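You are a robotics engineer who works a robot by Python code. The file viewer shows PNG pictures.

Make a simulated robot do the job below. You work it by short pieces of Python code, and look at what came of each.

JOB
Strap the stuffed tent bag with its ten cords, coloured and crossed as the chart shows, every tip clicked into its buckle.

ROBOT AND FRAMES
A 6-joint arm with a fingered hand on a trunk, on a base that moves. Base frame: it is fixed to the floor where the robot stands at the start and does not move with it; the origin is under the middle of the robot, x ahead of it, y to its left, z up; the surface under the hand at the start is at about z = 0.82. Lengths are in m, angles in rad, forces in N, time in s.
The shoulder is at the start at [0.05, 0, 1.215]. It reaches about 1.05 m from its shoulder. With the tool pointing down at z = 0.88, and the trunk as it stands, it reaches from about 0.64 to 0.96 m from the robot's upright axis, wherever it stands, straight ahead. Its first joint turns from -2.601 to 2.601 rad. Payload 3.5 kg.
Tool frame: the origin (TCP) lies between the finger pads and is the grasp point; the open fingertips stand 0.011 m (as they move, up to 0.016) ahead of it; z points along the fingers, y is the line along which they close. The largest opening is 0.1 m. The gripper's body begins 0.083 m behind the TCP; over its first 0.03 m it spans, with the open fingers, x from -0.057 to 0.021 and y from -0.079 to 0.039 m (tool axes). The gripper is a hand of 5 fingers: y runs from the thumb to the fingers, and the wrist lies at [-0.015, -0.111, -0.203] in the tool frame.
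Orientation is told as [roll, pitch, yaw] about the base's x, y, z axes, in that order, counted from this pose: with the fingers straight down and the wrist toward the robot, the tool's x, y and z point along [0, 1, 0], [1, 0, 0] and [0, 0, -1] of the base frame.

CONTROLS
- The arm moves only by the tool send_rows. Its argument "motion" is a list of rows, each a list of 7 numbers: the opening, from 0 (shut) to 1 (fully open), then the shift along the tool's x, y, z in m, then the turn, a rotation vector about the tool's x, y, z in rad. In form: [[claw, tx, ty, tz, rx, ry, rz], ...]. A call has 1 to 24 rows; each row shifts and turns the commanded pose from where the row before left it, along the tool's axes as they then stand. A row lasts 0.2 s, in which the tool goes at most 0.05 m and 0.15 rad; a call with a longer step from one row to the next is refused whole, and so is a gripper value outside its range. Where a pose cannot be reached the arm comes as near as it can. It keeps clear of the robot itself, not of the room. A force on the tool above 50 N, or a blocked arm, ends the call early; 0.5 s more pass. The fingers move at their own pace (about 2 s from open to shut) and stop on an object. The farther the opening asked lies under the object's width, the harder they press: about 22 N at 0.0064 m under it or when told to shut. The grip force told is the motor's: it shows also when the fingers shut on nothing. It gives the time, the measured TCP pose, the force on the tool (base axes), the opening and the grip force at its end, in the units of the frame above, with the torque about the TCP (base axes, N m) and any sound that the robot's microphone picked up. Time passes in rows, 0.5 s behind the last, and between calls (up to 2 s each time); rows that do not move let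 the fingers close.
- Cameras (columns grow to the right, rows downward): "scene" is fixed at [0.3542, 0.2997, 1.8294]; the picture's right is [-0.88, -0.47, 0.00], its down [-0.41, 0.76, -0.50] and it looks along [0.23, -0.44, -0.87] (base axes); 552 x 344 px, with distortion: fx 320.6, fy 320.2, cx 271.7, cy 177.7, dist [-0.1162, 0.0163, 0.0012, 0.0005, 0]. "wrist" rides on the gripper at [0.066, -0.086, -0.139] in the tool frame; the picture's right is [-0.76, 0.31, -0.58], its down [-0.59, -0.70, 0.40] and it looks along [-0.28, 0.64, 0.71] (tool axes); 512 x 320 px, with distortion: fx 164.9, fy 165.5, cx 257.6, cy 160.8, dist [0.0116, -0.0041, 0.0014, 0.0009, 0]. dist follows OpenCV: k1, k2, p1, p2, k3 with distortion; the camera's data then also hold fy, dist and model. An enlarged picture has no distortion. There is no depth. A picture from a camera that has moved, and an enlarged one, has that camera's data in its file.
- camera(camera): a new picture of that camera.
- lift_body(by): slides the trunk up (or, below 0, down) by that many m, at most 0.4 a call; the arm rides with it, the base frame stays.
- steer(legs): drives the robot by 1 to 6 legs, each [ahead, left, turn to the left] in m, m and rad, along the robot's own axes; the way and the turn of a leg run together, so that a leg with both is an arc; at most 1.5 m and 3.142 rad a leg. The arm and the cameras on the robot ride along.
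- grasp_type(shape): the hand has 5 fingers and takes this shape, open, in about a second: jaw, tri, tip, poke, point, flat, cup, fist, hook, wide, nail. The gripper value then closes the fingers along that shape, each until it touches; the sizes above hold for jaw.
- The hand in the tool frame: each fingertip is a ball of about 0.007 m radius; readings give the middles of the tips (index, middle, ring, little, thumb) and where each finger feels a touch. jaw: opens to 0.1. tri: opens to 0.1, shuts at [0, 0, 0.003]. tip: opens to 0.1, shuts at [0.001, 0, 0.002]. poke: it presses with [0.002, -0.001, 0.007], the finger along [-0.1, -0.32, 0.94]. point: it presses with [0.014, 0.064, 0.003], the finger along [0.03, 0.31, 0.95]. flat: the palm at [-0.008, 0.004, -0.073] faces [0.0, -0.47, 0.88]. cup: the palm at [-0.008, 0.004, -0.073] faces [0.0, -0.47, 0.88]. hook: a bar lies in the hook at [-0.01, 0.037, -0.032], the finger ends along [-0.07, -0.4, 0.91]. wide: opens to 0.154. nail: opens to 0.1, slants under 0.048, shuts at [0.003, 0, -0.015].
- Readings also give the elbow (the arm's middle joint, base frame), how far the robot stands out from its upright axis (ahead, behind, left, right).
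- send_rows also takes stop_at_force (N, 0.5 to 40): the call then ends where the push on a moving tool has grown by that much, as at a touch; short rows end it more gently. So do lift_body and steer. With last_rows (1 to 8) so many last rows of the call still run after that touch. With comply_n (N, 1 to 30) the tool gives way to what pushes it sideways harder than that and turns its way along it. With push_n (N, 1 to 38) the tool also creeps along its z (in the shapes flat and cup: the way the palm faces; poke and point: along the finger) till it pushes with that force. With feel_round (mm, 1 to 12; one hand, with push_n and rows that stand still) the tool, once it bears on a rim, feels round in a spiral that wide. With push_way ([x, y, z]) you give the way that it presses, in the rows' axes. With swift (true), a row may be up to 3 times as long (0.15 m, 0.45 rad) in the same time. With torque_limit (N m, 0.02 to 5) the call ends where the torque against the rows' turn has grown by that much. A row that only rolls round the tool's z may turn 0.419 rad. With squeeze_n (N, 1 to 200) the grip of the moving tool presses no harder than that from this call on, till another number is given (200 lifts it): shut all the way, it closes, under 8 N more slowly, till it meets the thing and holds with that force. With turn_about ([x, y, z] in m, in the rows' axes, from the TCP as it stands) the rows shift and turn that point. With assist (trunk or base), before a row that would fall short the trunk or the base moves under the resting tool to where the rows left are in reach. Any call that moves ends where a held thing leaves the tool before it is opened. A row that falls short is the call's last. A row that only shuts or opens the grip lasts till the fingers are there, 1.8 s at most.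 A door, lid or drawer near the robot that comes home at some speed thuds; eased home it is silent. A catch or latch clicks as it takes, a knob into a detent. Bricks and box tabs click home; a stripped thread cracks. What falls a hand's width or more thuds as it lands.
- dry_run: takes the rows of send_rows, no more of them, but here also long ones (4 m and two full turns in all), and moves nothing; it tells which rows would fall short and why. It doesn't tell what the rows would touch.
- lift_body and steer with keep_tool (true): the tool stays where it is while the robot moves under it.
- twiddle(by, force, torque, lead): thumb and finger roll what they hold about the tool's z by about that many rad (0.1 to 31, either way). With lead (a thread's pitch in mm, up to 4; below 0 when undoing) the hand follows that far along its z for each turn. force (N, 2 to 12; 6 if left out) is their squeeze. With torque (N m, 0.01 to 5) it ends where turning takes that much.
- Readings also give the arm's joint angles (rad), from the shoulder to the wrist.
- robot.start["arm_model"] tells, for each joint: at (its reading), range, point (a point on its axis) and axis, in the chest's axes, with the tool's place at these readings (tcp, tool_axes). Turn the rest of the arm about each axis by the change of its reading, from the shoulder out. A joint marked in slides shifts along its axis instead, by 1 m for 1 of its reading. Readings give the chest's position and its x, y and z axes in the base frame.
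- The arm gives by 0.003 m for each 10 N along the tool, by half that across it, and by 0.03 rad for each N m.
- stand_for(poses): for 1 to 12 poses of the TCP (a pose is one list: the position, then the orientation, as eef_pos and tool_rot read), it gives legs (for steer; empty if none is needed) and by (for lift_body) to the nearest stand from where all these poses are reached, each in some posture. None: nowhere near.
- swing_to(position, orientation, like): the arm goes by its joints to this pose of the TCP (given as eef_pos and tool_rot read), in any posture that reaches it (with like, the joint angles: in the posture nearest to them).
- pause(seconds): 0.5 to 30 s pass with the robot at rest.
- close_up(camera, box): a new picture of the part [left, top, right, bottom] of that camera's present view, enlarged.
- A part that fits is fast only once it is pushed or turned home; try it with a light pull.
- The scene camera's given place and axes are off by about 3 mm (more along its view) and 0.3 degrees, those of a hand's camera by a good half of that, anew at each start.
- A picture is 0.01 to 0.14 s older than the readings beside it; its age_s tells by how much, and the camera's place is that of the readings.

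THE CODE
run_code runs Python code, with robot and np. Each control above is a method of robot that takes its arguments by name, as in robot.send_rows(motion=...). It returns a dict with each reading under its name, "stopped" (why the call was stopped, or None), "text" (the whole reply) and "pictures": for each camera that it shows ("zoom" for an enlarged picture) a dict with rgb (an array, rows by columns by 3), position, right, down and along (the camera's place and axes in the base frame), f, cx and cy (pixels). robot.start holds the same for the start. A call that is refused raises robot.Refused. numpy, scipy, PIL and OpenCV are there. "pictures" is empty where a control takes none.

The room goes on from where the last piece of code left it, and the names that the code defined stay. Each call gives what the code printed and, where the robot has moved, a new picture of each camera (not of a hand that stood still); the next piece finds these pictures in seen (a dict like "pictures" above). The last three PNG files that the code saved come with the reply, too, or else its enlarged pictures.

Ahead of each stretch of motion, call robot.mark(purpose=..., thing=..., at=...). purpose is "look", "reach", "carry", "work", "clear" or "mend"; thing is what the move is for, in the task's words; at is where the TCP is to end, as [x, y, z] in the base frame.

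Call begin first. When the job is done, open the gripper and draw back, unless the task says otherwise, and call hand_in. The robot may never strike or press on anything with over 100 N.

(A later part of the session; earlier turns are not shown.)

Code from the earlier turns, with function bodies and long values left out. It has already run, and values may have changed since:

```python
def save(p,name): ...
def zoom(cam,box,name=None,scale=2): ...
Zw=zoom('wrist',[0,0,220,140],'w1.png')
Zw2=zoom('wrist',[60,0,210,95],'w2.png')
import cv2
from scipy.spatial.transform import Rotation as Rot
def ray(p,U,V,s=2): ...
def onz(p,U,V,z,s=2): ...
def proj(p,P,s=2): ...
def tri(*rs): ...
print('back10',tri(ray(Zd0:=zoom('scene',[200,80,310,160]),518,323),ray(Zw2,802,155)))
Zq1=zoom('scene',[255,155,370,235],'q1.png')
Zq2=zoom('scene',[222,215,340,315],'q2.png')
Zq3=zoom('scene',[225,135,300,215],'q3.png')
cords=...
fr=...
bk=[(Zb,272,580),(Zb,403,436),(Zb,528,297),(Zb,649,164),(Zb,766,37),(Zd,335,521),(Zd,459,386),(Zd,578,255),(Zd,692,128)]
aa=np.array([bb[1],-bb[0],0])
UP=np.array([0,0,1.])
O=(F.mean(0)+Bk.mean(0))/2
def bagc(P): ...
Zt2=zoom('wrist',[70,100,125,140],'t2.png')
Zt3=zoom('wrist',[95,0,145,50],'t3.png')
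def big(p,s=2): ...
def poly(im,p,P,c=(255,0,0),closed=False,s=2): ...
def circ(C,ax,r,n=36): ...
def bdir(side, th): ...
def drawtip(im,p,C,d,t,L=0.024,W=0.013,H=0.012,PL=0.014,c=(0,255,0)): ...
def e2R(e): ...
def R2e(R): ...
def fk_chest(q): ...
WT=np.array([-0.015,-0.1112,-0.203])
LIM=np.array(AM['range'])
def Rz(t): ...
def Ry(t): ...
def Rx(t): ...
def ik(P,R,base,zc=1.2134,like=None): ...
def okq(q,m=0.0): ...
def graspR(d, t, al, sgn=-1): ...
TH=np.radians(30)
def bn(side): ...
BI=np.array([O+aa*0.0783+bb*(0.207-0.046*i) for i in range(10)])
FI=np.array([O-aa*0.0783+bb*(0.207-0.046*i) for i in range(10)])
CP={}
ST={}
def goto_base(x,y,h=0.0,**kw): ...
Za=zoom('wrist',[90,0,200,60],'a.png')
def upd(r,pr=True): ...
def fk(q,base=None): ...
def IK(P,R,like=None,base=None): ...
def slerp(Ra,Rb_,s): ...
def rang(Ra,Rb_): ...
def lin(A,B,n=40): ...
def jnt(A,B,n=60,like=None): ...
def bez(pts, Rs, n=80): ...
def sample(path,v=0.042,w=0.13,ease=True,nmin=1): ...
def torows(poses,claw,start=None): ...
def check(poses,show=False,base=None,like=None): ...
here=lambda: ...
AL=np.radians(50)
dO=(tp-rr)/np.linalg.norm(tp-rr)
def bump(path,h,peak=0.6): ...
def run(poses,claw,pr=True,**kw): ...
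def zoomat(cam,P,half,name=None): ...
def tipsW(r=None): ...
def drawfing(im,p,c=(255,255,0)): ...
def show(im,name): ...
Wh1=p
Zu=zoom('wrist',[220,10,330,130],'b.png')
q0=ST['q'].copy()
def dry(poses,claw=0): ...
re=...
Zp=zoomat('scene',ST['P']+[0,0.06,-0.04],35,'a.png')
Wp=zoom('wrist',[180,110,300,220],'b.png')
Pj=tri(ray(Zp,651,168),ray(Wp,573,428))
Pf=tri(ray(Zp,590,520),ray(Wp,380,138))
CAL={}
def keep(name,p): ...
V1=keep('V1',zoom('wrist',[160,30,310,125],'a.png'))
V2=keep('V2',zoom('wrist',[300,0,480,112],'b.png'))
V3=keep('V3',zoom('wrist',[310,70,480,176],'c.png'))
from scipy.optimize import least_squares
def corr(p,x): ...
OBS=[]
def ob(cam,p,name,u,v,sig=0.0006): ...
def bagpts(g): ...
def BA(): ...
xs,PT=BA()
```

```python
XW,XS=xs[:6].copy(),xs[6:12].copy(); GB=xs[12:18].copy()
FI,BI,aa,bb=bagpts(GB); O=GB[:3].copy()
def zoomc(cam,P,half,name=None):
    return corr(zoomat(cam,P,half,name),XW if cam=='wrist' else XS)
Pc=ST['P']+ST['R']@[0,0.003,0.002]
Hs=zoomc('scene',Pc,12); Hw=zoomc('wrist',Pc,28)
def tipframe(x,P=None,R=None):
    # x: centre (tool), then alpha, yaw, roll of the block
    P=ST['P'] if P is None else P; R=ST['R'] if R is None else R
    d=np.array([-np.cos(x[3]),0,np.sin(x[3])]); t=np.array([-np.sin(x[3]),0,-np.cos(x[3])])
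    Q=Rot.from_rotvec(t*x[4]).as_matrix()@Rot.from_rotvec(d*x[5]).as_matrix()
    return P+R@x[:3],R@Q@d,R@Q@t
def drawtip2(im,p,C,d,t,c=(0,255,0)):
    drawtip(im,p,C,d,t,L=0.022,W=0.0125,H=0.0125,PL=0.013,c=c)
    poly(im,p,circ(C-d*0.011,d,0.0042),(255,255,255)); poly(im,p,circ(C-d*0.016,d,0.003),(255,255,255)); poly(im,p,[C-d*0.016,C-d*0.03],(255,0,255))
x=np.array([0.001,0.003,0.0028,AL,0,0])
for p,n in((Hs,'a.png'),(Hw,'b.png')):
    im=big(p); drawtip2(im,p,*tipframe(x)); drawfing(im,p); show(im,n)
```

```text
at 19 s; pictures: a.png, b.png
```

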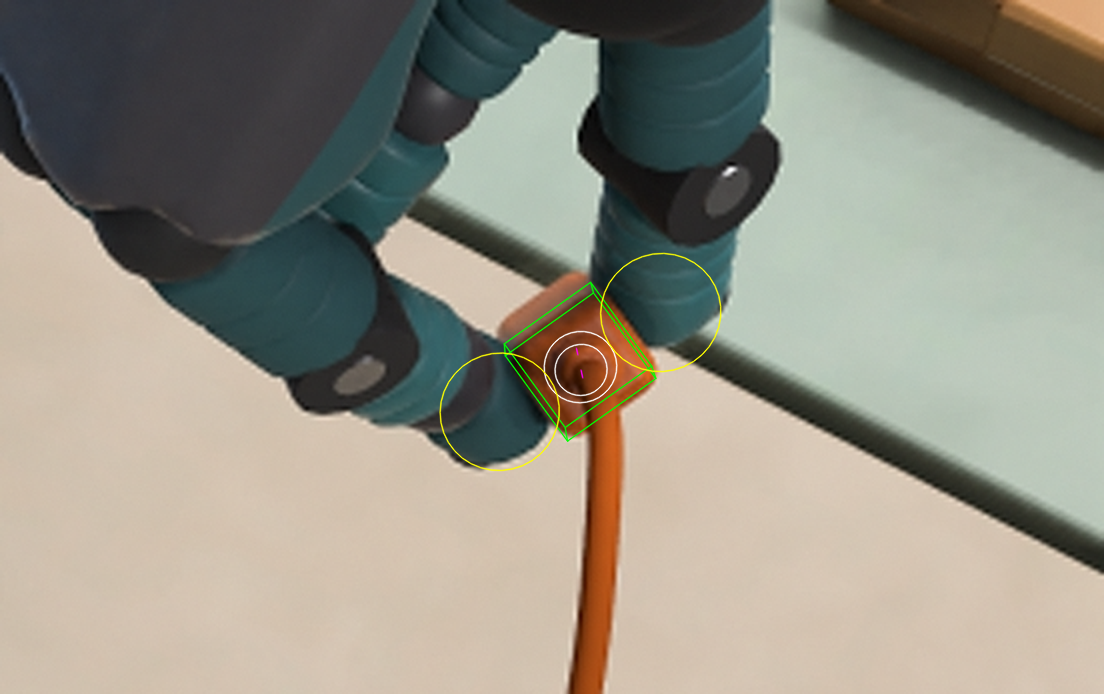

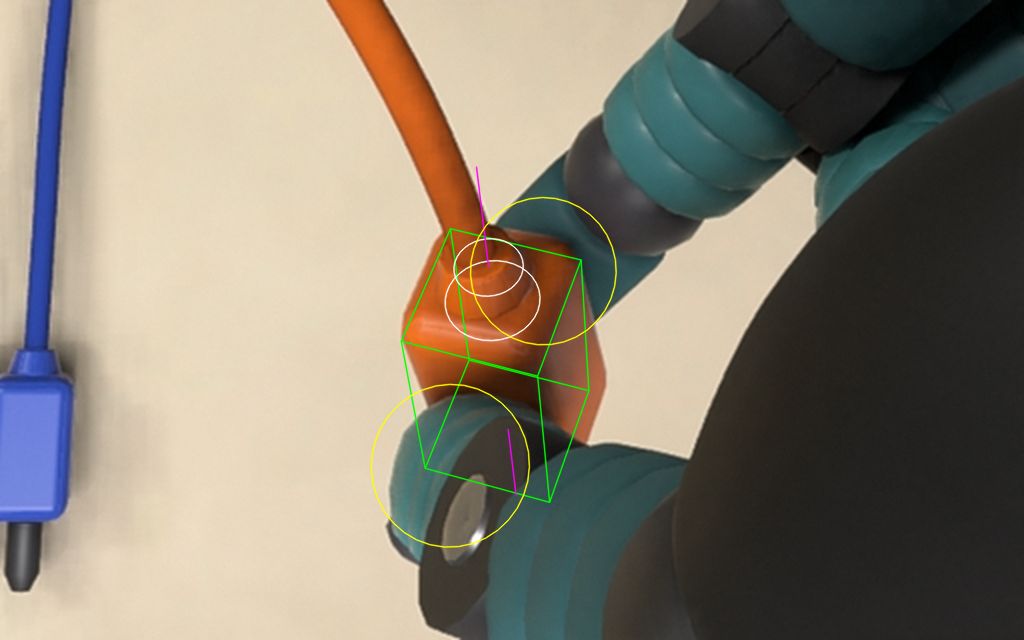

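```python
from scipy.spatial import ConvexHull
BL,BW,BH,BR=0.022,0.0125,0.0125,0.0018
def hull2d(p,C,d,t,dims=None):
    L,W,H,r=dims or (BL,BW,BH,BR); y=np.cross(d,t)
    cs=np.array([C+d*(L/2-r)*i+y*(W/2-r)*j+t*(H/2-r)*k for i in(-1,1) for j in(-1,1) for k in(-1,1)])
    v=C-p['position']; ring=circ(np.zeros(3),v,r,24)
    q=proj(p,(cs[:,None]+ring[None]).reshape(-1,3)); h=ConvexHull(q); return q[h.vertices],h.equations
def sdist(eq,pts): return (np.asarray(pts)@eq[:,:2].T+eq[:,2]).max(1)
def mmpx(p,C): return ((C-p['position'])@p['along'])/p['f']/2
# block size from the blue tip lying on the table
Hb=zoomc('wrist',PT['B2R']+[0.003,0.02,0],12,'c.png')
sil={0:(Hs,[(500,328),(530,301),(560,280),(582,272),(655,372),(640,395),(625,408),(570,434)]),
     1:(Hw,[(402,330),(412,295),(428,255),(440,236),(520,230),(560,238),(590,310),(600,350),(605,385),(597,415),(589,438),(412,362),(424,395)])}
def fitsil(views,x0,sig=(0.0015,0.0005,0.0015,0.3,0.04,0.04),extra=None):
    def res(x):
        C,d,t=tipframe(x); out=[]
        for i,(p,pts) in enumerate(views):
            _,eq=hull2d(p,C,d,t); out+=list(sdist(eq,np.array(pts,float)+x[6+2*i:8+2*i]/mmpx(p,C))*mmpx(p,C)/0.00025)
        out+=list((x[:6]-x0)/sig)+list(x[6:]/0.0008)
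        return np.array(out)
    s=least_squares(res,np.r_[x0,np.zeros(2*len(views))],x_scale=[1e-3]*3+[0.05]*3+[1e-3]*2*len(views),loss='soft_l1')
    print('fit',s.x[:3]*1000,np.degrees(s.x[3:6]).round(1),s.x[6:]*1000,'rms',np.sqrt(np.mean(s.fun**2)).round(2)); return s.x
xf=fitsil(list(sil.values()),np.array([0.001,0.003,0.0028,AL,0,0]))
def drawhull(im,p,C,d,t,c=(0,255,0)):
    q,_=hull2d(p,C,d,t); cv2.polylines(im,[np.round(q*16).astype(np.int32)],True,c,1,cv2.LINE_AA,4)
    poly(im,p,circ(C-d*0.016,d,0.003),(255,255,255)); poly(im,p,[C+d*0.011,C+d*0.024],(255,0,255))
ims=[]
for p in(Hs,Hw):
    im=big(p); drawhull(im,p,*tipframe(xf)); ims.append(im[150:550,300:750])
show(np.hstack(ims),'a.png')
def insR(side,x,roll):
    d=bdir(side,TH); t=Rot.from_rotvec(d*roll).as_matrix()@bn(side)
    _,dt,tt=tipframe(x,np.zeros(3),np.eye(3))
    return np.stack([d,t,np.cross(d,t)],1)@np.stack([dt,tt,np.cross(dt,tt)],1).T
for roll in(-30,-20,-10,0,10,20,30):
    R=insR(1,xf,np.radians(roll)); P=BI[9]-0.012*bdir(1,TH)
    print(roll,'wrist',((R@WT)@np.array([aa,bb,UP]).T).round(3),[(by,IK(P,R,base=[0.1*by+0.02,by,0])[3:].round(2)) for by in(-0.24,-0.4)])
```

```text
fit [2.0207 2.8931 0.0479] [39.2  0.1 -0.6] [-0.2907  0.1585 -0.0966  0.3183] rms 0.71
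-30 wrist [ 0.115 -0.015  0.201] [(-0.24, array([ 0.36,  0.23, -2.03, -1.81])), (-0.4, array([ 0.37,  0.33, -1.98, -1.61]))]
-20 wrist [ 0.11  -0.049  0.198] [(-0.24, array([ 0.36,  0.37, -2.  , -1.7 ])), (-0.4, array([ 0.36,  0.45, -1.93, -1.51]))]
-10 wrist [ 0.1   -0.082  0.192] [(-0.24, array([ 0.35,  0.51, -1.96, -1.6 ])), (-0.4, array([ 0.35,  0.57, -1.86, -1.42]))]
0 wrist [ 0.085 -0.113  0.184] [(-0.24, array([ 0.34,  0.63, -1.9 , -1.5 ])), (-0.4, array([ 0.33,  0.69, -1.78, -1.34]))]
10 wrist [ 0.066 -0.14   0.173] [(-0.24, array([ 0.33,  0.75, -1.83, -1.41])), (-0.4, array([ 0.31,  0.79, -1.69, -1.27]))]
20 wrist [ 0.043 -0.163  0.16 ] [(-0.24, array([ 0.31,  0.86, -1.75, -1.33])), (-0.4, array([ 0.29,  0.9 , -1.59, -1.2 ]))]
30 wrist [ 0.017 -0.181  0.145] [(-0.24, array([ 0.29,  0.97, -1.66, -1.27])), (-0.4, array([ 0.27,  0.99, -1.48, -1.15]))]
at 19 s; pictures: c.png, a.png
```

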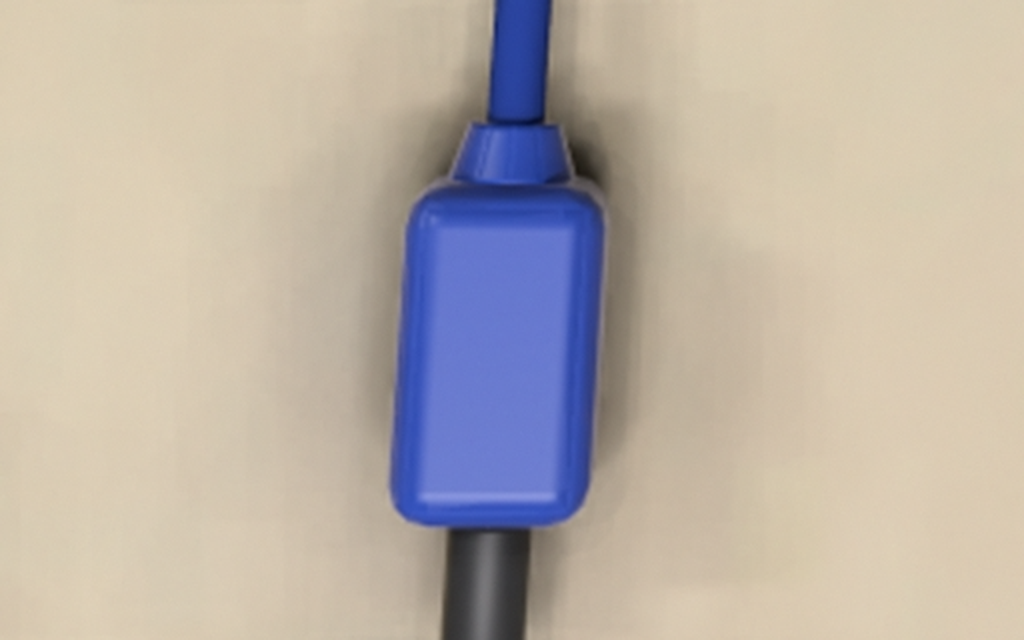

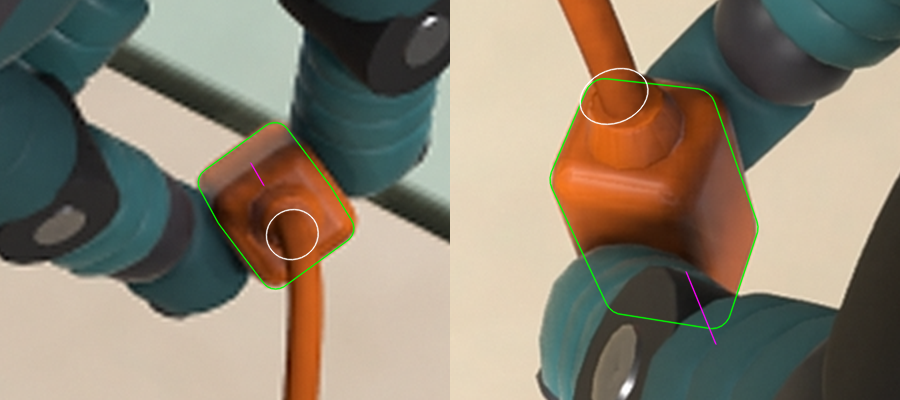

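```python
print('mm/px',mmpx(Hb,np.r_[PT['B2R'][:2]+[0.003,0.024],0.8285])*1000)
Zuc=corr(Zu,XW); Wh1c=corr(Wh1,XW); Zt2c=corr(Zt2,XW)
data=[(Hb,[(406,240),(399,370),(392,480),(398,512),(430,526),(540,526),(578,516),(591,485),(598,370),(604,240),(598,205),(580,188),(420,196)],PT['B2R'],(CP['B2'][0]-CP['B2'][1])),
 (Zuc,[(229,130),(236,200),(241,250),(255,268),(300,270),(328,258),(334,235),(330,180),(324,115),(310,100),(240,105)],PT['Y1R'],(CP['Y1'][0]-CP['Y1'][1])),
 (Wh1c,[(314,280),(325,250),(405,218),(422,226),(437,265),(450,303),(435,340),(410,368),(380,364),(352,352),(332,320)],PT['O1R'],dO),
 (Zt2c,[(373,403),(380,440),(450,497),(520,546),(540,547),(613,505),(611,472),(540,413),(470,362),(450,360)],PT['O1R'],dO)]
def res(x):
    out=[]
    for i,(p,pts,tp_,d) in enumerate(data):
        d=np.r_[d[:2],0]; d=Rz(x[4+4*i+3])@d/np.linalg.norm(d); C=tp_-0.023*d+x[4+4*i:7+4*i]
        _,eq=hull2d(p,C,d,UP,(x[0],x[1],x[2],x[3])); out+=list(sdist(eq,np.array(pts,float))*mmpx(p,C)/0.0002)+list(x[4+4*i:7+4*i]/0.001)+[x[7+4*i]/0.03]
    return np.array(out)
s=least_squares(res,np.r_[0.021,0.0125,0.0125,0.002,np.zeros(16)],x_scale=1e-3); print(s.x[:4]*1000,s.x[4:].reshape(4,4)*1000,np.sqrt(np.mean(s.fun**2)))
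```

```text
mm/px 0.07203818112333626
[23.3265 13.5807 13.9547  2.6085] [[ -0.1814  -0.6224  -1.1218  -3.4688]
 [ -1.5117   1.8248   0.7918  -8.1009]
 [ -0.3676   0.6988   0.3004 -10.8273]
 [  0.0588   0.6218   0.0391  28.8797]] 0.9012083317372983
at 19 s; pictures: none, as the robot has not moved
```

```python
BL,BW,BH,BR=0.0237,0.0138,0.0138,0.0026; PLEN=0.0245
def drawhull(im,p,C,d,t,c=(0,255,0)):
    q,_=hull2d(p,C,d,t); cv2.polylines(im,[np.round(q*16).astype(np.int32)],True,c,1,cv2.LINE_AA,4)
    poly(im,p,circ(C-d*0.016,d,0.003),(255,255,255)); poly(im,p,circ(C-d*0.012,d,0.0045),(255,255,255)); poly(im,p,[C+d*0.012,C+d*PLEN],(255,0,255))
xf=fitsil(list(sil.values()),np.array([0.001,0.003,0.0028,AL,0,0]))
ims=[]
for p in(Hs,Hw):
    im=big(p); drawhull(im,p,*tipframe(xf)); ims.append(im[150:550,300:750])
show(np.hstack(ims),'a.png')
def bagw(a,b,z=0): return O*[1,1,0]+aa*a+bb*b+UP*z
print('table edge',bagc(onz(corr(Zq1,XS),1098,112,0.8215)),bagc(onz(corr(Zq2,XS),600,693,0.8215)),'legs',bagc([0.362,-0.419,0]),bagc([0.3595,-0.488,0]))
for roll in(10,20,30,40):
    R=insR(1,xf,np.radians(roll)); P=BI[9]-0.012*bdir(1,TH)
    print(roll,'wrist',((R@WT)@np.array([aa,bb,UP]).T).round(3),[(db,IK(P,R,base=np.r_[bagw(-0.70,-0.207+db)[:2],0])[3:].round(2)) for db in(0,-0.1,-0.2,-0.3)])
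```

```text
fit [1.0481 3.0896 1.6596] [44.3  0.1 -0.3] [-0.1919  0.3479 -0.1369  0.6822] rms 0.48
table edge [-0.3715 -0.3653  0.8215] [-0.3731  0.2512  0.8215] legs [-0.3184 -0.3439  0.    ] [-0.3142 -0.4128  0.    ]
10 wrist [ 0.05  -0.137  0.18 ] [(0, array([ 0.31,  0.74, -1.76, -1.46])), (-0.1, array([ 0.3 ,  0.76, -1.68, -1.37])), (-0.2, array([ 0.3 ,  0.78, -1.59, -1.27])), (-0.3, array([ 0.31,  0.78, -1.5 , -1.18]))]
20 wrist [ 0.027 -0.158  0.167] [(0, array([ 0.29,  0.85, -1.68, -1.38])), (-0.1, array([ 0.28,  0.86, -1.58, -1.3 ])), (-0.2, array([ 0.28,  0.87, -1.48, -1.21])), (-0.3, array([ 0.29,  0.87, -1.38, -1.13]))]
30 wrist [ 0.002 -0.175  0.153] [(0, array([ 0.27,  0.95, -1.59, -1.31])), (-0.1, array([ 0.26,  0.96, -1.48, -1.24])), (-0.2, array([ 0.25,  0.96, -1.37, -1.16])), (-0.3, array([ 0.26,  0.96, -1.26, -1.08]))]
40 wrist [-0.025 -0.186  0.137] [(0, array([ 0.25,  1.05, -1.49, -1.25])), (-0.1, array([ 0.23,  1.05, -1.37, -1.18])), (-0.2, array([ 0.23,  1.05, -1.25, -1.11])), (-0.3, array([ 0.23,  1.04, -1.13, -1.04]))]
at 19 s; pictures: a.png
```

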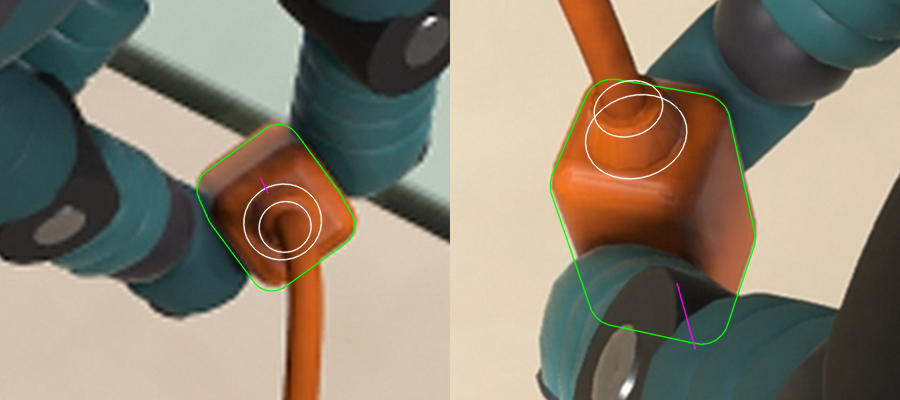

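```python
def okq(q,m=0.0):
    if not all(LIM[i,0]+m*(1 if i==3 else 5)<=q[i]<=LIM[i,1]-m*(1 if i==3 else 5) for i in (0,1,3,4,5,6)): return False
    return q[5]>=np.interp(q[6],[-2.1,-1.9,-1.6,-1.3,-1.0,-0.75],[-2.0,-1.9,-1.64,-1.59,-1.65,-2.0])
def inspose(side,i,x,roll,gap):
    # gap: distance of the pin's end before the mouth (negative: inside)
    R=insR(side,x,roll); M=(BI if side>0 else FI)[i]; d=bdir(side,TH)
    return M-d*(gap+PLEN)-R@x[:3],R
ROLL=np.radians(22)
bt=np.r_[bagw(-0.69,0.207-0.19)[:2],0]; sh=np.r_[bt[:2]-ST['base'][:2],0]; print(bt,sh)
Ppre,Rpre=inspose(1,0,xf,ROLL,0.010)
Pcar=bagw(-0.04,0.207,1.115)
print(IK(Pcar,Rpre,base=bt),IK(Ppre,Rpre,base=bt),IK(*inspose(1,0,xf,ROLL,-0.014),base=bt))
poses=sample(jnt(here(),(Pcar-sh,Rpre)),v=0.035,w=0.135); check(poses,True); print(dry(poses))
```

```text
[ 0.0273 -0.0237  0.    ] [0.1756 0.2159 0.    ]
[ 0.0616  1.6749  0.      0.1491  0.8837 -1.5892 -1.0569] [ 0.0722  1.508   0.      0.2484  0.8881 -1.4916 -1.1929] [ 0.0726  1.481   0.      0.2619  0.8899 -1.475  -1.2141]
n 9 bad [0] min [ 1.586  0.129  0.248 -1.655 -1.057] max [ 1.675  0.149  0.884 -1.589 -1.013] maxstep 0.09
[ 0.4588 -0.306   0.9991] [ 0.1826  1.5864  0.      0.1287  0.2479 -1.6553 -1.0129]
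[ 0.4712 -0.277   1.0103] [ 0.1649  1.5993  0.      0.1317  0.3411 -1.6456 -1.0193]
[ 0.4822 -0.2483  1.0234] [ 0.1474  1.6122  0.      0.1347  0.4332 -1.636  -1.0257]
[ 0.4919 -0.22    1.0384] [ 0.13    1.6249  0.      0.1376  0.5244 -1.6265 -1.032 ]
[ 0.5002 -0.1923  1.0551] [ 0.1127  1.6375  0.      0.1405  0.6149 -1.6172 -1.0383]
[ 0.5072 -0.1653  1.0735] [ 0.0956  1.65    0.      0.1434  0.7048 -1.6078 -1.0445]
[ 0.5128 -0.139   1.0935] [ 0.0786  1.6625  0.      0.1462  0.7944 -1.5985 -1.0507]
[ 0.516  -0.1212  1.1084] [ 0.0666  1.6712  0.      0.1482  0.8569 -1.592  -1.055 ]
[ 0.5171 -0.1138  1.115 ] [ 0.0615  1.6749  0.      0.1491  0.8837 -1.5892 -1.0569]
every row is in reach
at 19 s; pictures: scene, wrist
```

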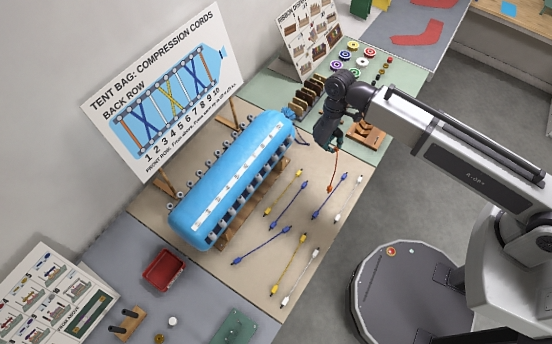

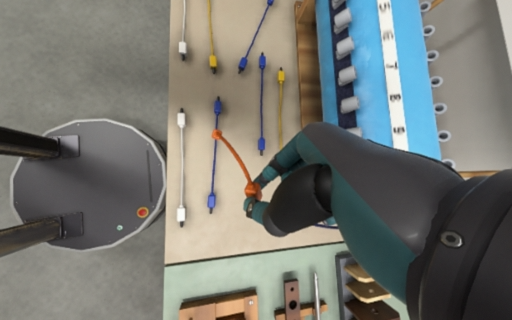

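```python
robot.mark(purpose='carry',thing='orange cord, first tip to back buckle 1',at=[float(v) for v in Ppre])
def run(poses,claw,pr=True,**kw):
    rows=torows(poses,claw)
    for i in range(0,len(rows),24):
        r=upd(robot.send_rows(motion=rows[i:i+24],**kw),pr)
        extra=[l for l in r['text'].split('\n') if l.split(':')[0] not in KNOWN]
        if extra: print('  NOTE',extra)
        if r['stopped'] or any('reach' in l for l in extra): break
    ST['goal']=poses[-1]
    if pr: print('  err mm',((ST['P']-poses[-1][0])*1000).round(1),'rad',round(rang(ST['R'],poses[-1][1]),4))
    return r
KNOWN={'time_s','eef_pos','tool_rot','ft_force','mean force','wrist_torque','gripper_width','finger_force','shape','fingertips','touch','joint angles','elbow',"joints allow a turn about the tool's z of",'trunk travel left (down, up)','robot x, y, heading','stands out','chest position','chest axes'}
r=run(poses,0)
if np.linalg.norm(ST['P']-poses[-1][0])<0.01:
    r=goto_base(*bt[:2]); print(bagc(ST['P']))
Zp=zoomc('scene',ST['P']+[-0.03,0,-0.07],45,'a.png')
```

```text
t 21.1 P [0.5177, -0.1138, 1.1147] rot [0.309, -0.191, 1.131] F [-0.7, 0.4, -0.4] w 0.0054 ff 9.4 q [0.152, 0.885, -1.59, -1.059] base [-0.148 -0.239 -0.   ] stop None {'touch': [[0.0, 0.0075, 0.0038], None, None, None, [0.0002, -0.0048, 0.0034]]}
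  err mm [ 0.6 -0.  -0.3] rad 0.0018
t 23.5 P [0.693, 0.1012, 1.1149] rot [0.309, -0.191, 1.131] F [0.2, -0.1, -0.2] w 0.0064 ff 9.9 q [0.152, 0.885, -1.59, -1.059] base [ 0.028 -0.023  0.   ] stop None {'touch': [[0.0009, 0.0077, 0.0031], None, None, None, [0.0, -0.0054, 0.0024]]}
[-0.0396  0.206   1.1149]
at 24 s; pictures: scene, wrist, a.png
```

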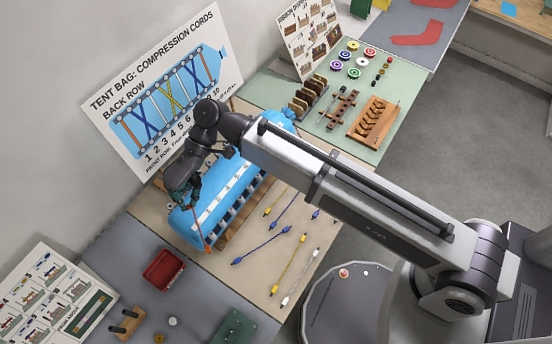

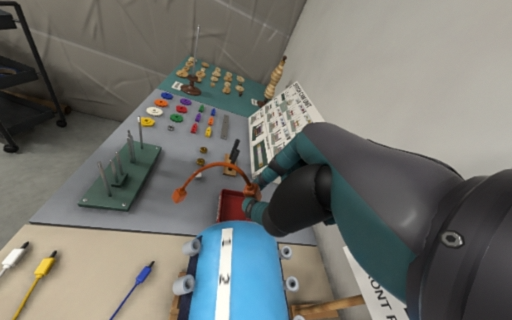

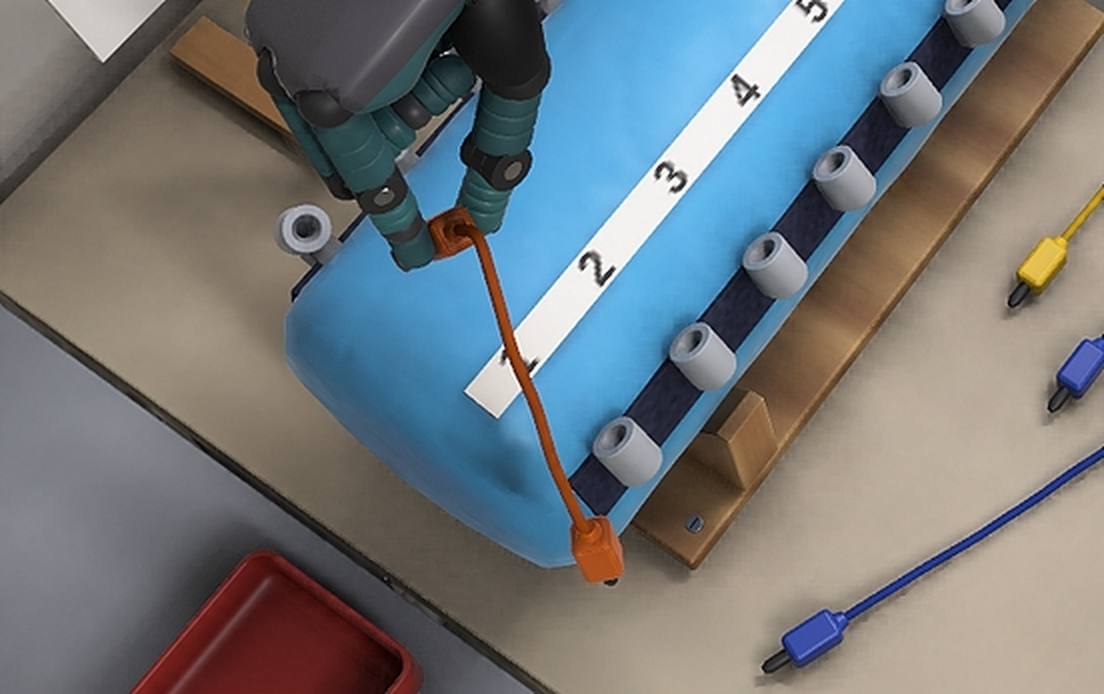

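```python
print(r['fingertips'])
Pc=ST['P']+ST['R']@[0,0.003,0.002]
Hs=zoomc('scene',Pc,12); Hw=zoomc('wrist',Pc,28)
ims=[]
for p in(Hs,Hw):
    im=big(p); drawhull(im,p,*tipframe(xf)); drawfing(im,p); ims.append(im[:640,200:900])
show(np.hstack(ims),'a.png')
V4=keep('V4',zoom('wrist',[170,215,340,320],'b.png'))
```

```text
[[0.0013, 0.0124, 0.0029], [-0.0081, -0.0161, -0.0489], [-0.0222, -0.0194, -0.0559], [-0.0318, -0.0176, -0.0631], [-0.0023, -0.0108, 0.0023]]
at 26 s; pictures: a.png, b.png
```

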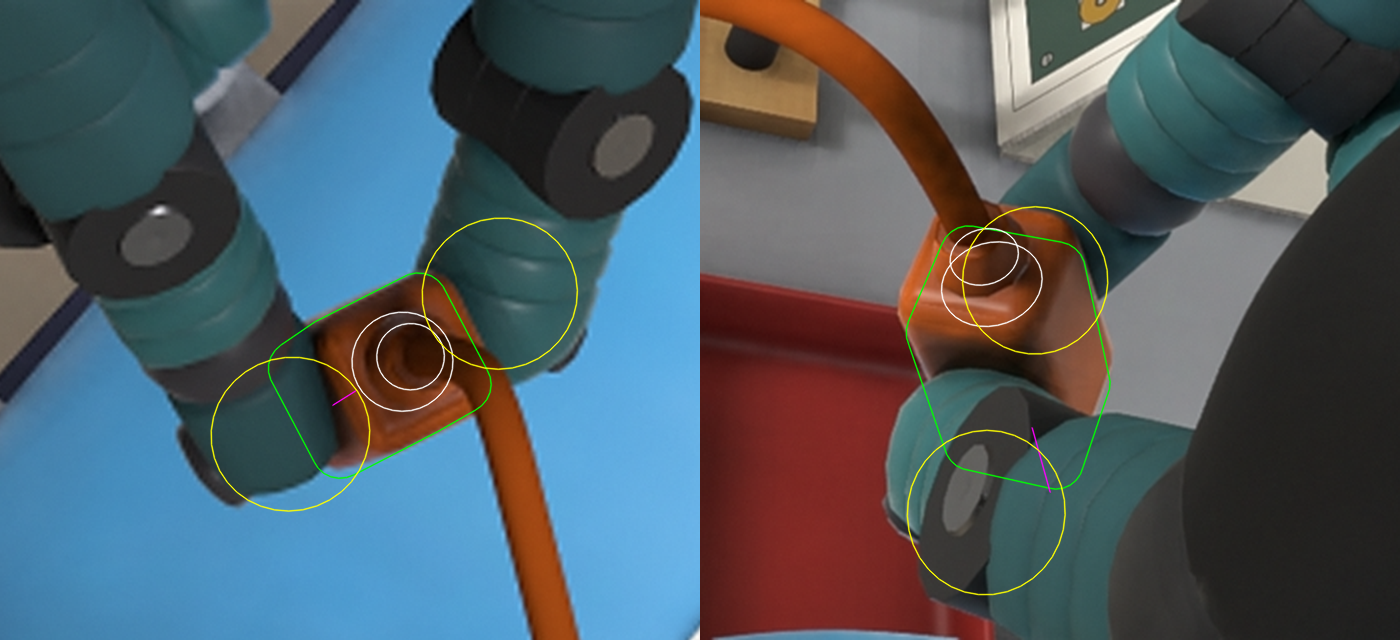

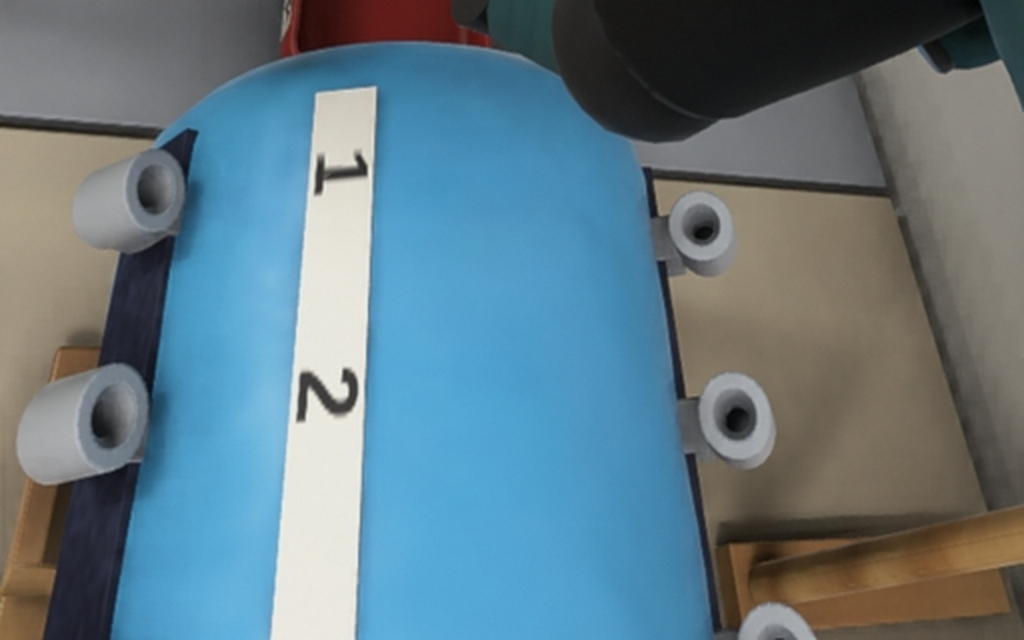

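```python
for n,u,v in [('b0',701,228),('b1',735,417),('f0',155,189),('f1',116,417)]: ob('w',V4,n,u,v,0.0004)
OBS[:]=[o for o in OBS if not(o[2]=='HO' and o[1] is Zu)]
xs,PT=BA()
XW,XS=xs[:6].copy(),xs[6:12].copy(); GB=xs[12:18].copy(); FI,BI,aa,bb=bagpts(GB); O=GB[:3].copy()
Hs=zoomc('scene',Pc,12); Hw=zoomc('wrist',Pc,28)
vs=[(Hs,np.array([(330,318),(370,293),(410,273),(345,466),(400,447),(460,418),(490,385)])+[200,0]),
    (Hw,np.array([(900,315),(910,280),(925,235),(938,210),(1020,205),(1055,213),(1100,310),(1112,360),(1105,390),(1095,412),(905,335),(918,372)])+[-500,0])]
xf2=fitsil(vs,xf[:6])
ims=[]
for p in(Hs,Hw):
    im=big(p); drawhull(im,p,*tipframe(xf2)); ims.append(im[150:550,300:750])
show(np.hstack(ims),'a.png')
```

```text
rms 0.7158130293134344 
w [-0.0008 -0.0038  0.0014  0.0036  0.0009 -0.0036] [0.0007 0.0005 0.0004 0.001  0.0007 0.0005] 
s [ 0.001  -0.0022 -0.0019 -0.0011 -0.0036 -0.0014] [0.0022 0.0019 0.0008 0.0017 0.002  0.0012] 
bag [ 0.7126 -0.1073  0.9726 -0.0973  0.0784  0.046 ] [0.0006 0.0004 0.0007 0.0008 0.0001 0.    ]
[('w', 'f0', array([0.4, 2.2]))]
fit [ 3.2111  3.4084 -0.2251] [42.  -0.7  0.7] [ 0.9692 -0.5259 -0.101   0.5105] rms 0.87
at 26 s; pictures: a.png
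```

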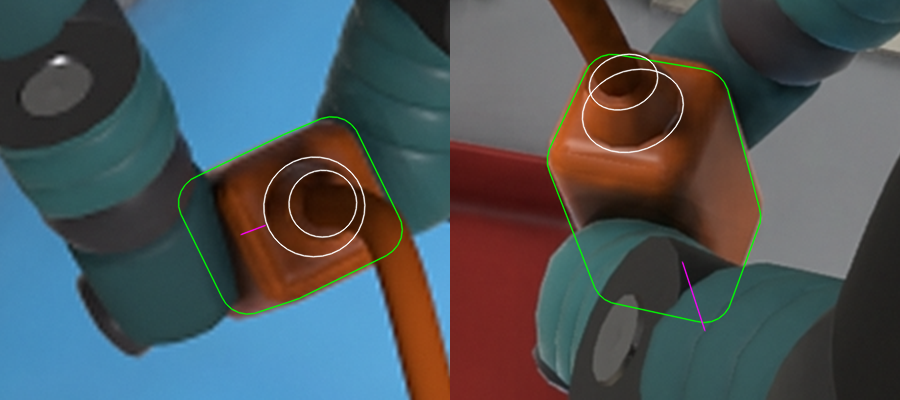

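```python
rc=robot.camera(camera='wrist'); print(rc.keys(), rc.get('fingertips'))
xh=np.array([0.0022,0.003,0.0006,np.radians(42.5),0,0])
Ppre,Rpre=inspose(1,0,xh,ROLL,0.009)
dB=bdir(1,TH); P0,Rc=here()
path=bez([P0,P0+0.06*aa,Ppre-0.07*dB,Ppre],[(0,Rc),(0.6,Rpre)])
poses=sample(path,v=0.022)
if check(poses):
    r=run(poses,0); print(r['fingertips'])
    Pc=ST['P']+ST['R']@xh[:3]+dB*0.012
    Hs=zoomc('scene',Pc,13); Hw=zoomc('wrist',Pc,32)
    ims=[]
    for p in(Hs,Hw):
        im=big(p); drawhull(im,p,*tipframe(xh)); poly(im,p,circ(BI[0],dB,0.0053),(255,255,0)); poly(im,p,circ(BI[0],dB,0.0095),(255,255,0)); ims.append(im[:640,200:900])
    show(np.hstack(ims),'a.png')
    Zp=zoomc('scene',bagw(0,0.207,1.0),35,'b.png')
```

```text
dict_keys(['stopped', 'text', 'taken', 'pictures']) None
n 9 bad [] min [ 1.501  0.16   0.886 -1.593 -1.185] max [ 1.67   0.256  0.895 -1.516 -1.061] maxstep 0.03
t 28.6 P [0.7969, 0.0905, 1.002] rot [0.338, -0.187, 1.138] F [-1.1, 0.9, 1.0] w 0.0144 ff 9.7 q [0.26, 0.894, -1.517, -1.182] base [ 0.028 -0.023  0.   ] stop None {'touch': [[0.0018, 0.0097, 0.0034], None, None, None, [0.0001, -0.0042, 0.0032]]}
  err mm [2.  1.4 1.1] rad 0.0019
[[0.0025, 0.014, 0.0026], [-0.0081, -0.0161, -0.0489], [-0.0222, -0.0194, -0.0559], [-0.0318, -0.0176, -0.0631], [0.0006, -0.0089, 0.0036]]
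at 29 s; pictures: scene, wrist, a.png, b.png
```

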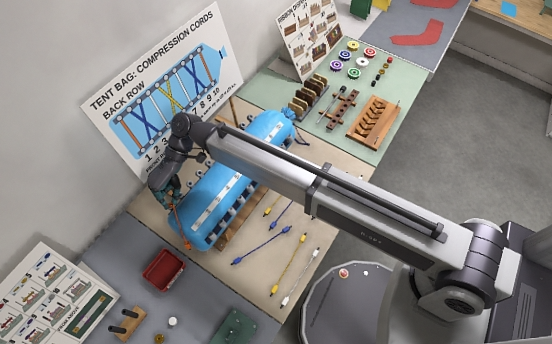

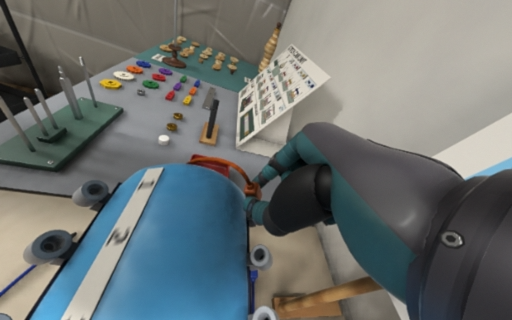

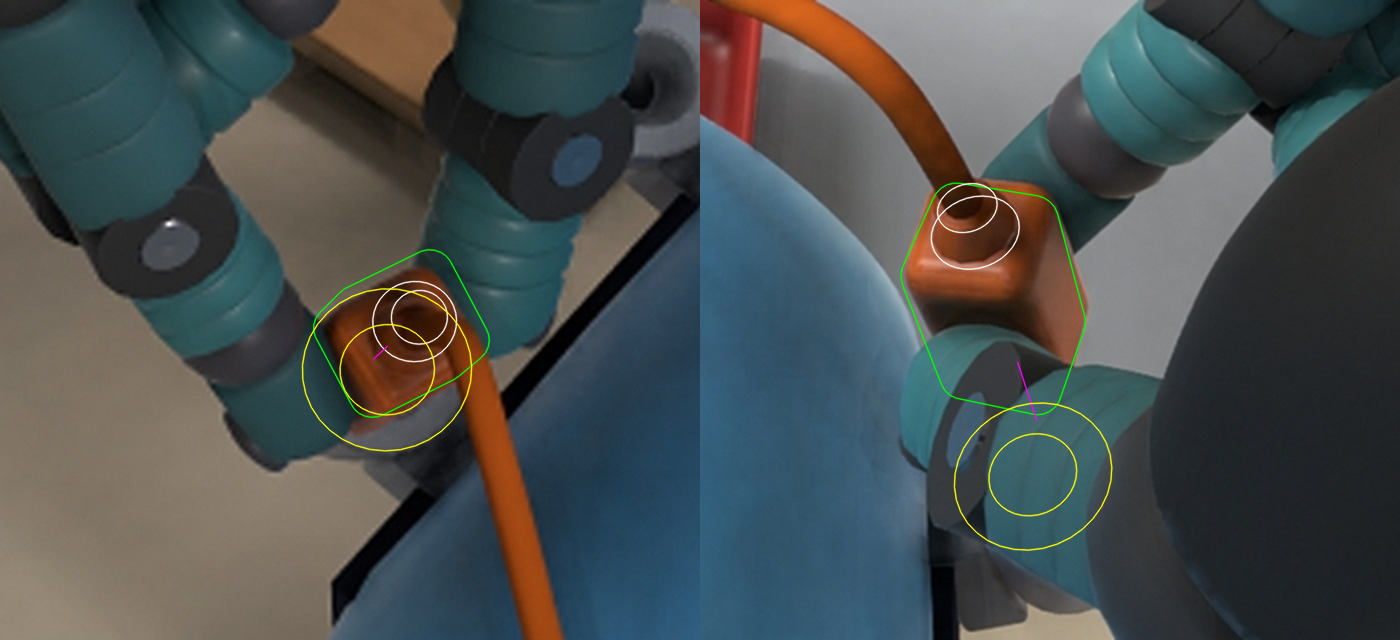

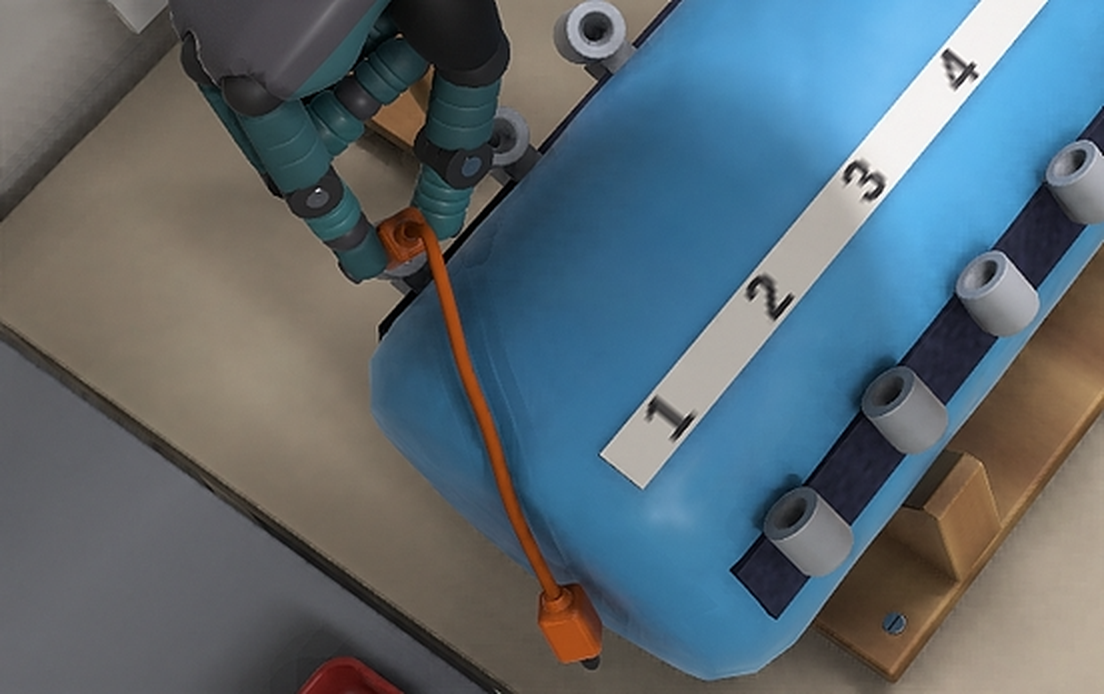

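```python
V5=keep('V5',zoom('wrist',[205,240,333,320],'a.png')); V5c=corr(V5,XW)
V6=keep('V6',zoom('wrist',[0,140,256,300],'b.png'))
print([proj(V5c,BI[i]).round() for i in range(3)],[proj(corr(V6,XW),FI[i]).round() for i in range(3)])
vs=[(Hs,np.array([(328,325),(365,293),(400,273),(425,267),(360,428),(400,408),(445,385)])+[200,0]),
    (Hw,np.array([(907,272),(917,240),(935,195),(990,179),(1030,183),(1050,198),(1076,255),(1088,303),(1083,335),(1072,362),(912,292),(928,330)])+[-500,0])]
xf3=fitsil(vs,xh)
```

```text
[array([ 413., -221.]), array([435., 121.]), array([467., 640.])] [array([388., 202.]), array([223., 410.]), array([-71., 783.])]
fit [1.7779 3.9191 1.6278] [40.5 -0.9 -2.3] [ 0.1754 -0.6363 -0.4516  0.5643] rms 1.27
at 29 s; pictures: a.png, b.png
```

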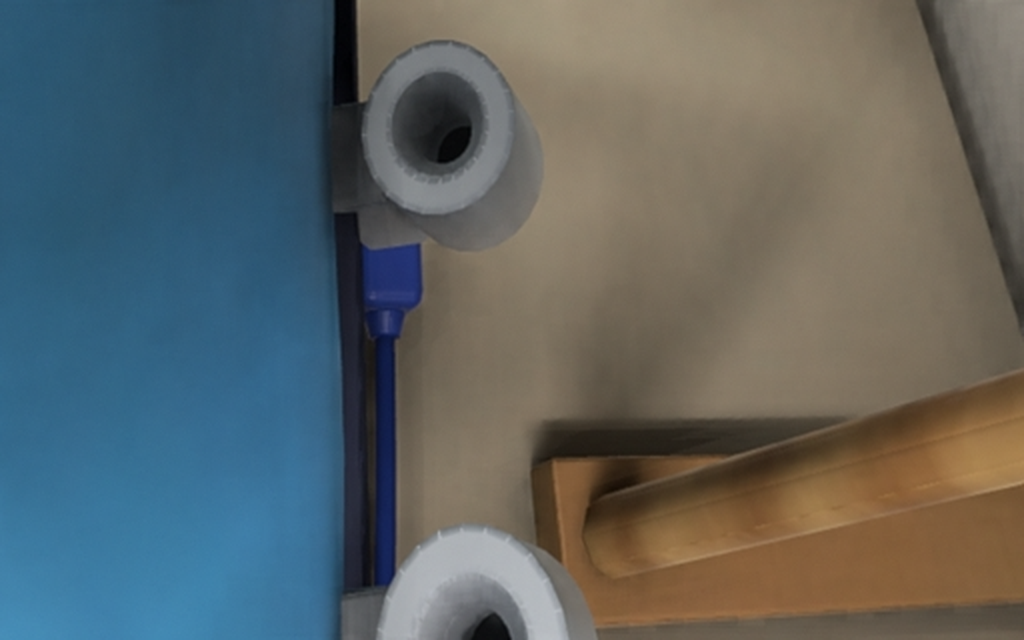

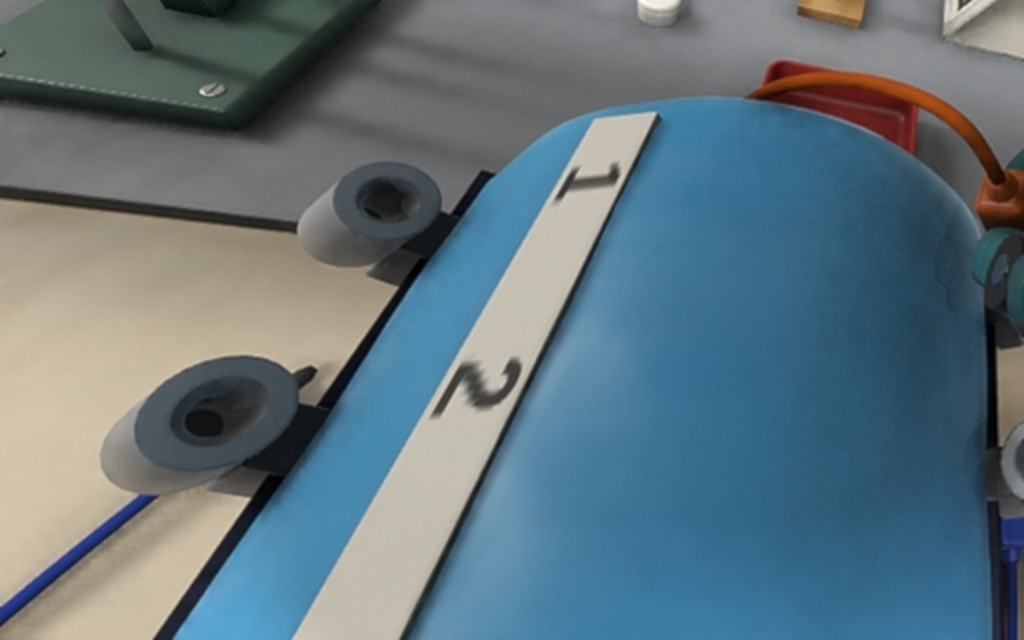

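```python
print('hidden blue',bagc(onz(V5c,385,335,0.8285)),bagc(onz(V5c,385,580,0.8235)),'foot',bagc(onz(V5c,533,465,0.8315)))
xh=np.array([0.002,0.0033,0.001,np.radians(41.5),0,0])
def pinstate(side,i,x):
    C,d,t=tipframe(x); M=(BI if side>0 else FI)[i]; e=C+d*PLEN-M
    return np.array([e@bdir(side,TH),e@bn(side),e@bb])*1000
print(pinstate(1,0,xh))
robot.mark(purpose='work',thing='press orange tip into back buckle 1',at=[float(v) for v in inspose(1,0,xh,ROLL,-0.0125)[0]])
poses=[inspose(1,0,xh,ROLL,g) for g in (0.006,0.003,0.0,-0.003,-0.006,-0.009,-0.011,-0.0128)]
r=run(poses,0,stop_at_force=6); print(pinstate(1,0,xh),'F',np.array(r['ft_force'])@np.array([dB,bn(1),bb]).T); print(r['text'])
def viewins(side,i,x,name='a.png'):
    d=bdir(side,TH); M=(BI if side>0 else FI)[i]
    Pc=ST['P']+ST['R']@x[:3]+d*0.008
    Hs=zoomc('scene',Pc,13); Hw=zoomc('wrist',Pc,32); ims=[]
    for p in(Hs,Hw):
        im=big(p); drawhull(im,p,*tipframe(x)); poly(im,p,circ(M,d,0.0053),(255,255,0)); poly(im,p,circ(M,d,0.0095),(255,255,0)); ims.append(im[60:600,250:800])
    show(np.hstack(ims),name); return Hs,Hw
Hs,Hw=viewins(1,0,xh)
```

```text
hidden blue [0.1226 0.1677 0.8285] [0.1227 0.131  0.8235] foot [0.1514 0.1462 0.8315]
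[-8.6303  2.509   1.7105]
t 31.3 P [0.8016, 0.0873, 0.9862] rot [0.356, -0.189, 1.137] F [-2.4, 0.8, 2.2] w 0.0065 ff 21.7 q [0.271, 0.901, -1.517, -1.19] base [ 0.027 -0.024  0.   ] stop stopped in row 8: the force on the tool changed by as much as was asked; the commanded pose now lies on the row's line, as far along as the tool got {'touch': [[0.0006, 0.0097, 0.003], None, None, None, [0.0014, -0.0036, 0.0031]]}
  NOTE ["stopped in row 8: the force on the tool changed by as much as was asked; the commanded pose now lies on the row's line, as far along as the tool got"]
  err mm [-3.9 -0.5  3.9] rad 0.0012
[ 7.5093 -1.4436 -0.8306] F [-3.1384 -1.0359  0.5631]
time_s: 31.3
eef_pos: [0.8016, 0.0873, 0.9862]
tool_rot: [0.356, -0.189, 1.137]
ft_force: [-2.4, 0.8, 2.2]
wrist_torque: [-0.02, 0.01, 0.0]
gripper_width: 0.0065
finger_force: 21.7
shape: tip
fingertips: [[0.0016, 0.0135, 0.0031], [-0.0081, -0.0161, -0.0489], [-0.0222, -0.0194, -0.0559], [-0.0318, -0.0176, -0.0631], [0.002, -0.0084, 0.0023]]
touch: [[0.0006, 0.0097, 0.003], -, -, -, [0.0014, -0.0036, 0.0031]]
joint angles: [0.075, 1.48, 0.0, 0.271, 0.901, -1.517, -1.19]
elbow: [0.7234, -0.0698, 1.1585]
joints allow a turn about the tool's z of: [2.967, 0.0]
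trunk travel left (down, up): [-0.71, 0.0]
robot x, y, heading: [0.023, -0.0234, 0.002]
stands out: [0.862, 0.323, 0.31, 0.31]
chest position: [0.023, -0.0239, 1.2143]
chest axes: [[1.0, 0.0002, 0.0007], [-0.0002, 1.0, -0.0007], [-0.0007, 0.0007, 1.0]]
stopped in row 8: the force on the tool changed by as much as was asked; the commanded pose now lies on the row's line, as far along as the tool got
at 32 s; pictures: scene, wrist, a.png
```

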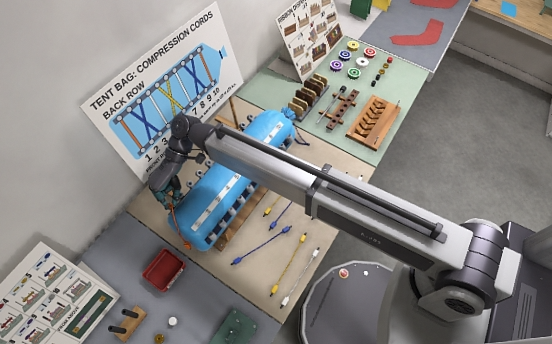

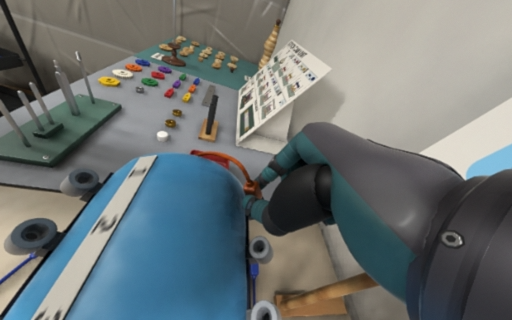

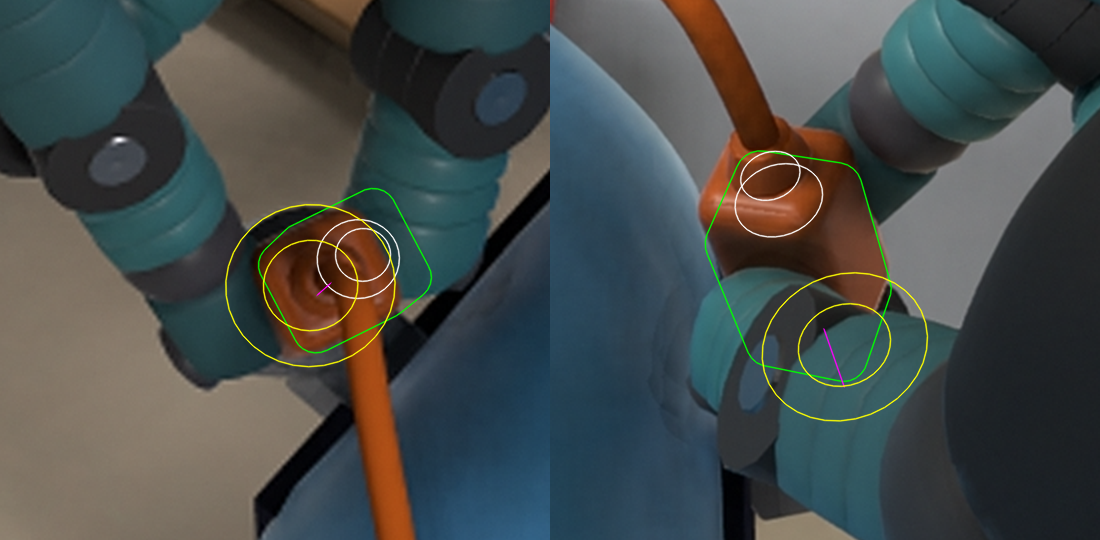

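```python
def bright(im,g=0.7): return (255*(im/255.)**g).astype(np.uint8)
show(bright(big(Hs)),'a.png'); show(bright(big(Hw)),'b.png')
vs=[(Hs,np.array([(255,250),(290,225),(330,208),(398,305),(300,350),(330,342)])+[250,60]),
    (Hw,np.array([(700,205),(712,170),(735,132),(810,128),(838,140),(870,215),(890,275),(880,310),(705,235),(720,272)])+[-300,60])]
xf4=fitsil(vs,xh,sig=(0.002,0.002,0.002,0.3,0.3,0.1)); print(pinstate(1,0,xf4))
ims=[]
for p in(Hs,Hw):
    im=bright(big(p)); drawhull(im,p,*tipframe(xf4)); poly(im,p,circ(BI[0],dB,0.0053),(255,255,0));poly(im,p,circ(BI[0],dB,0.0095),(255,255,0)); ims.append(im[150:550,350:750])
show(np.hstack(ims),'c.png')
```

```text
fit [ 3.9641  4.4215 -0.6523] [39.2 -2.5 -0.2] [0.3913 0.0871 0.2531 0.1113] rms 0.87
[ 4.9027 -0.5841 -1.1085]
at 32 s; pictures: a.png, b.png, c.png
```

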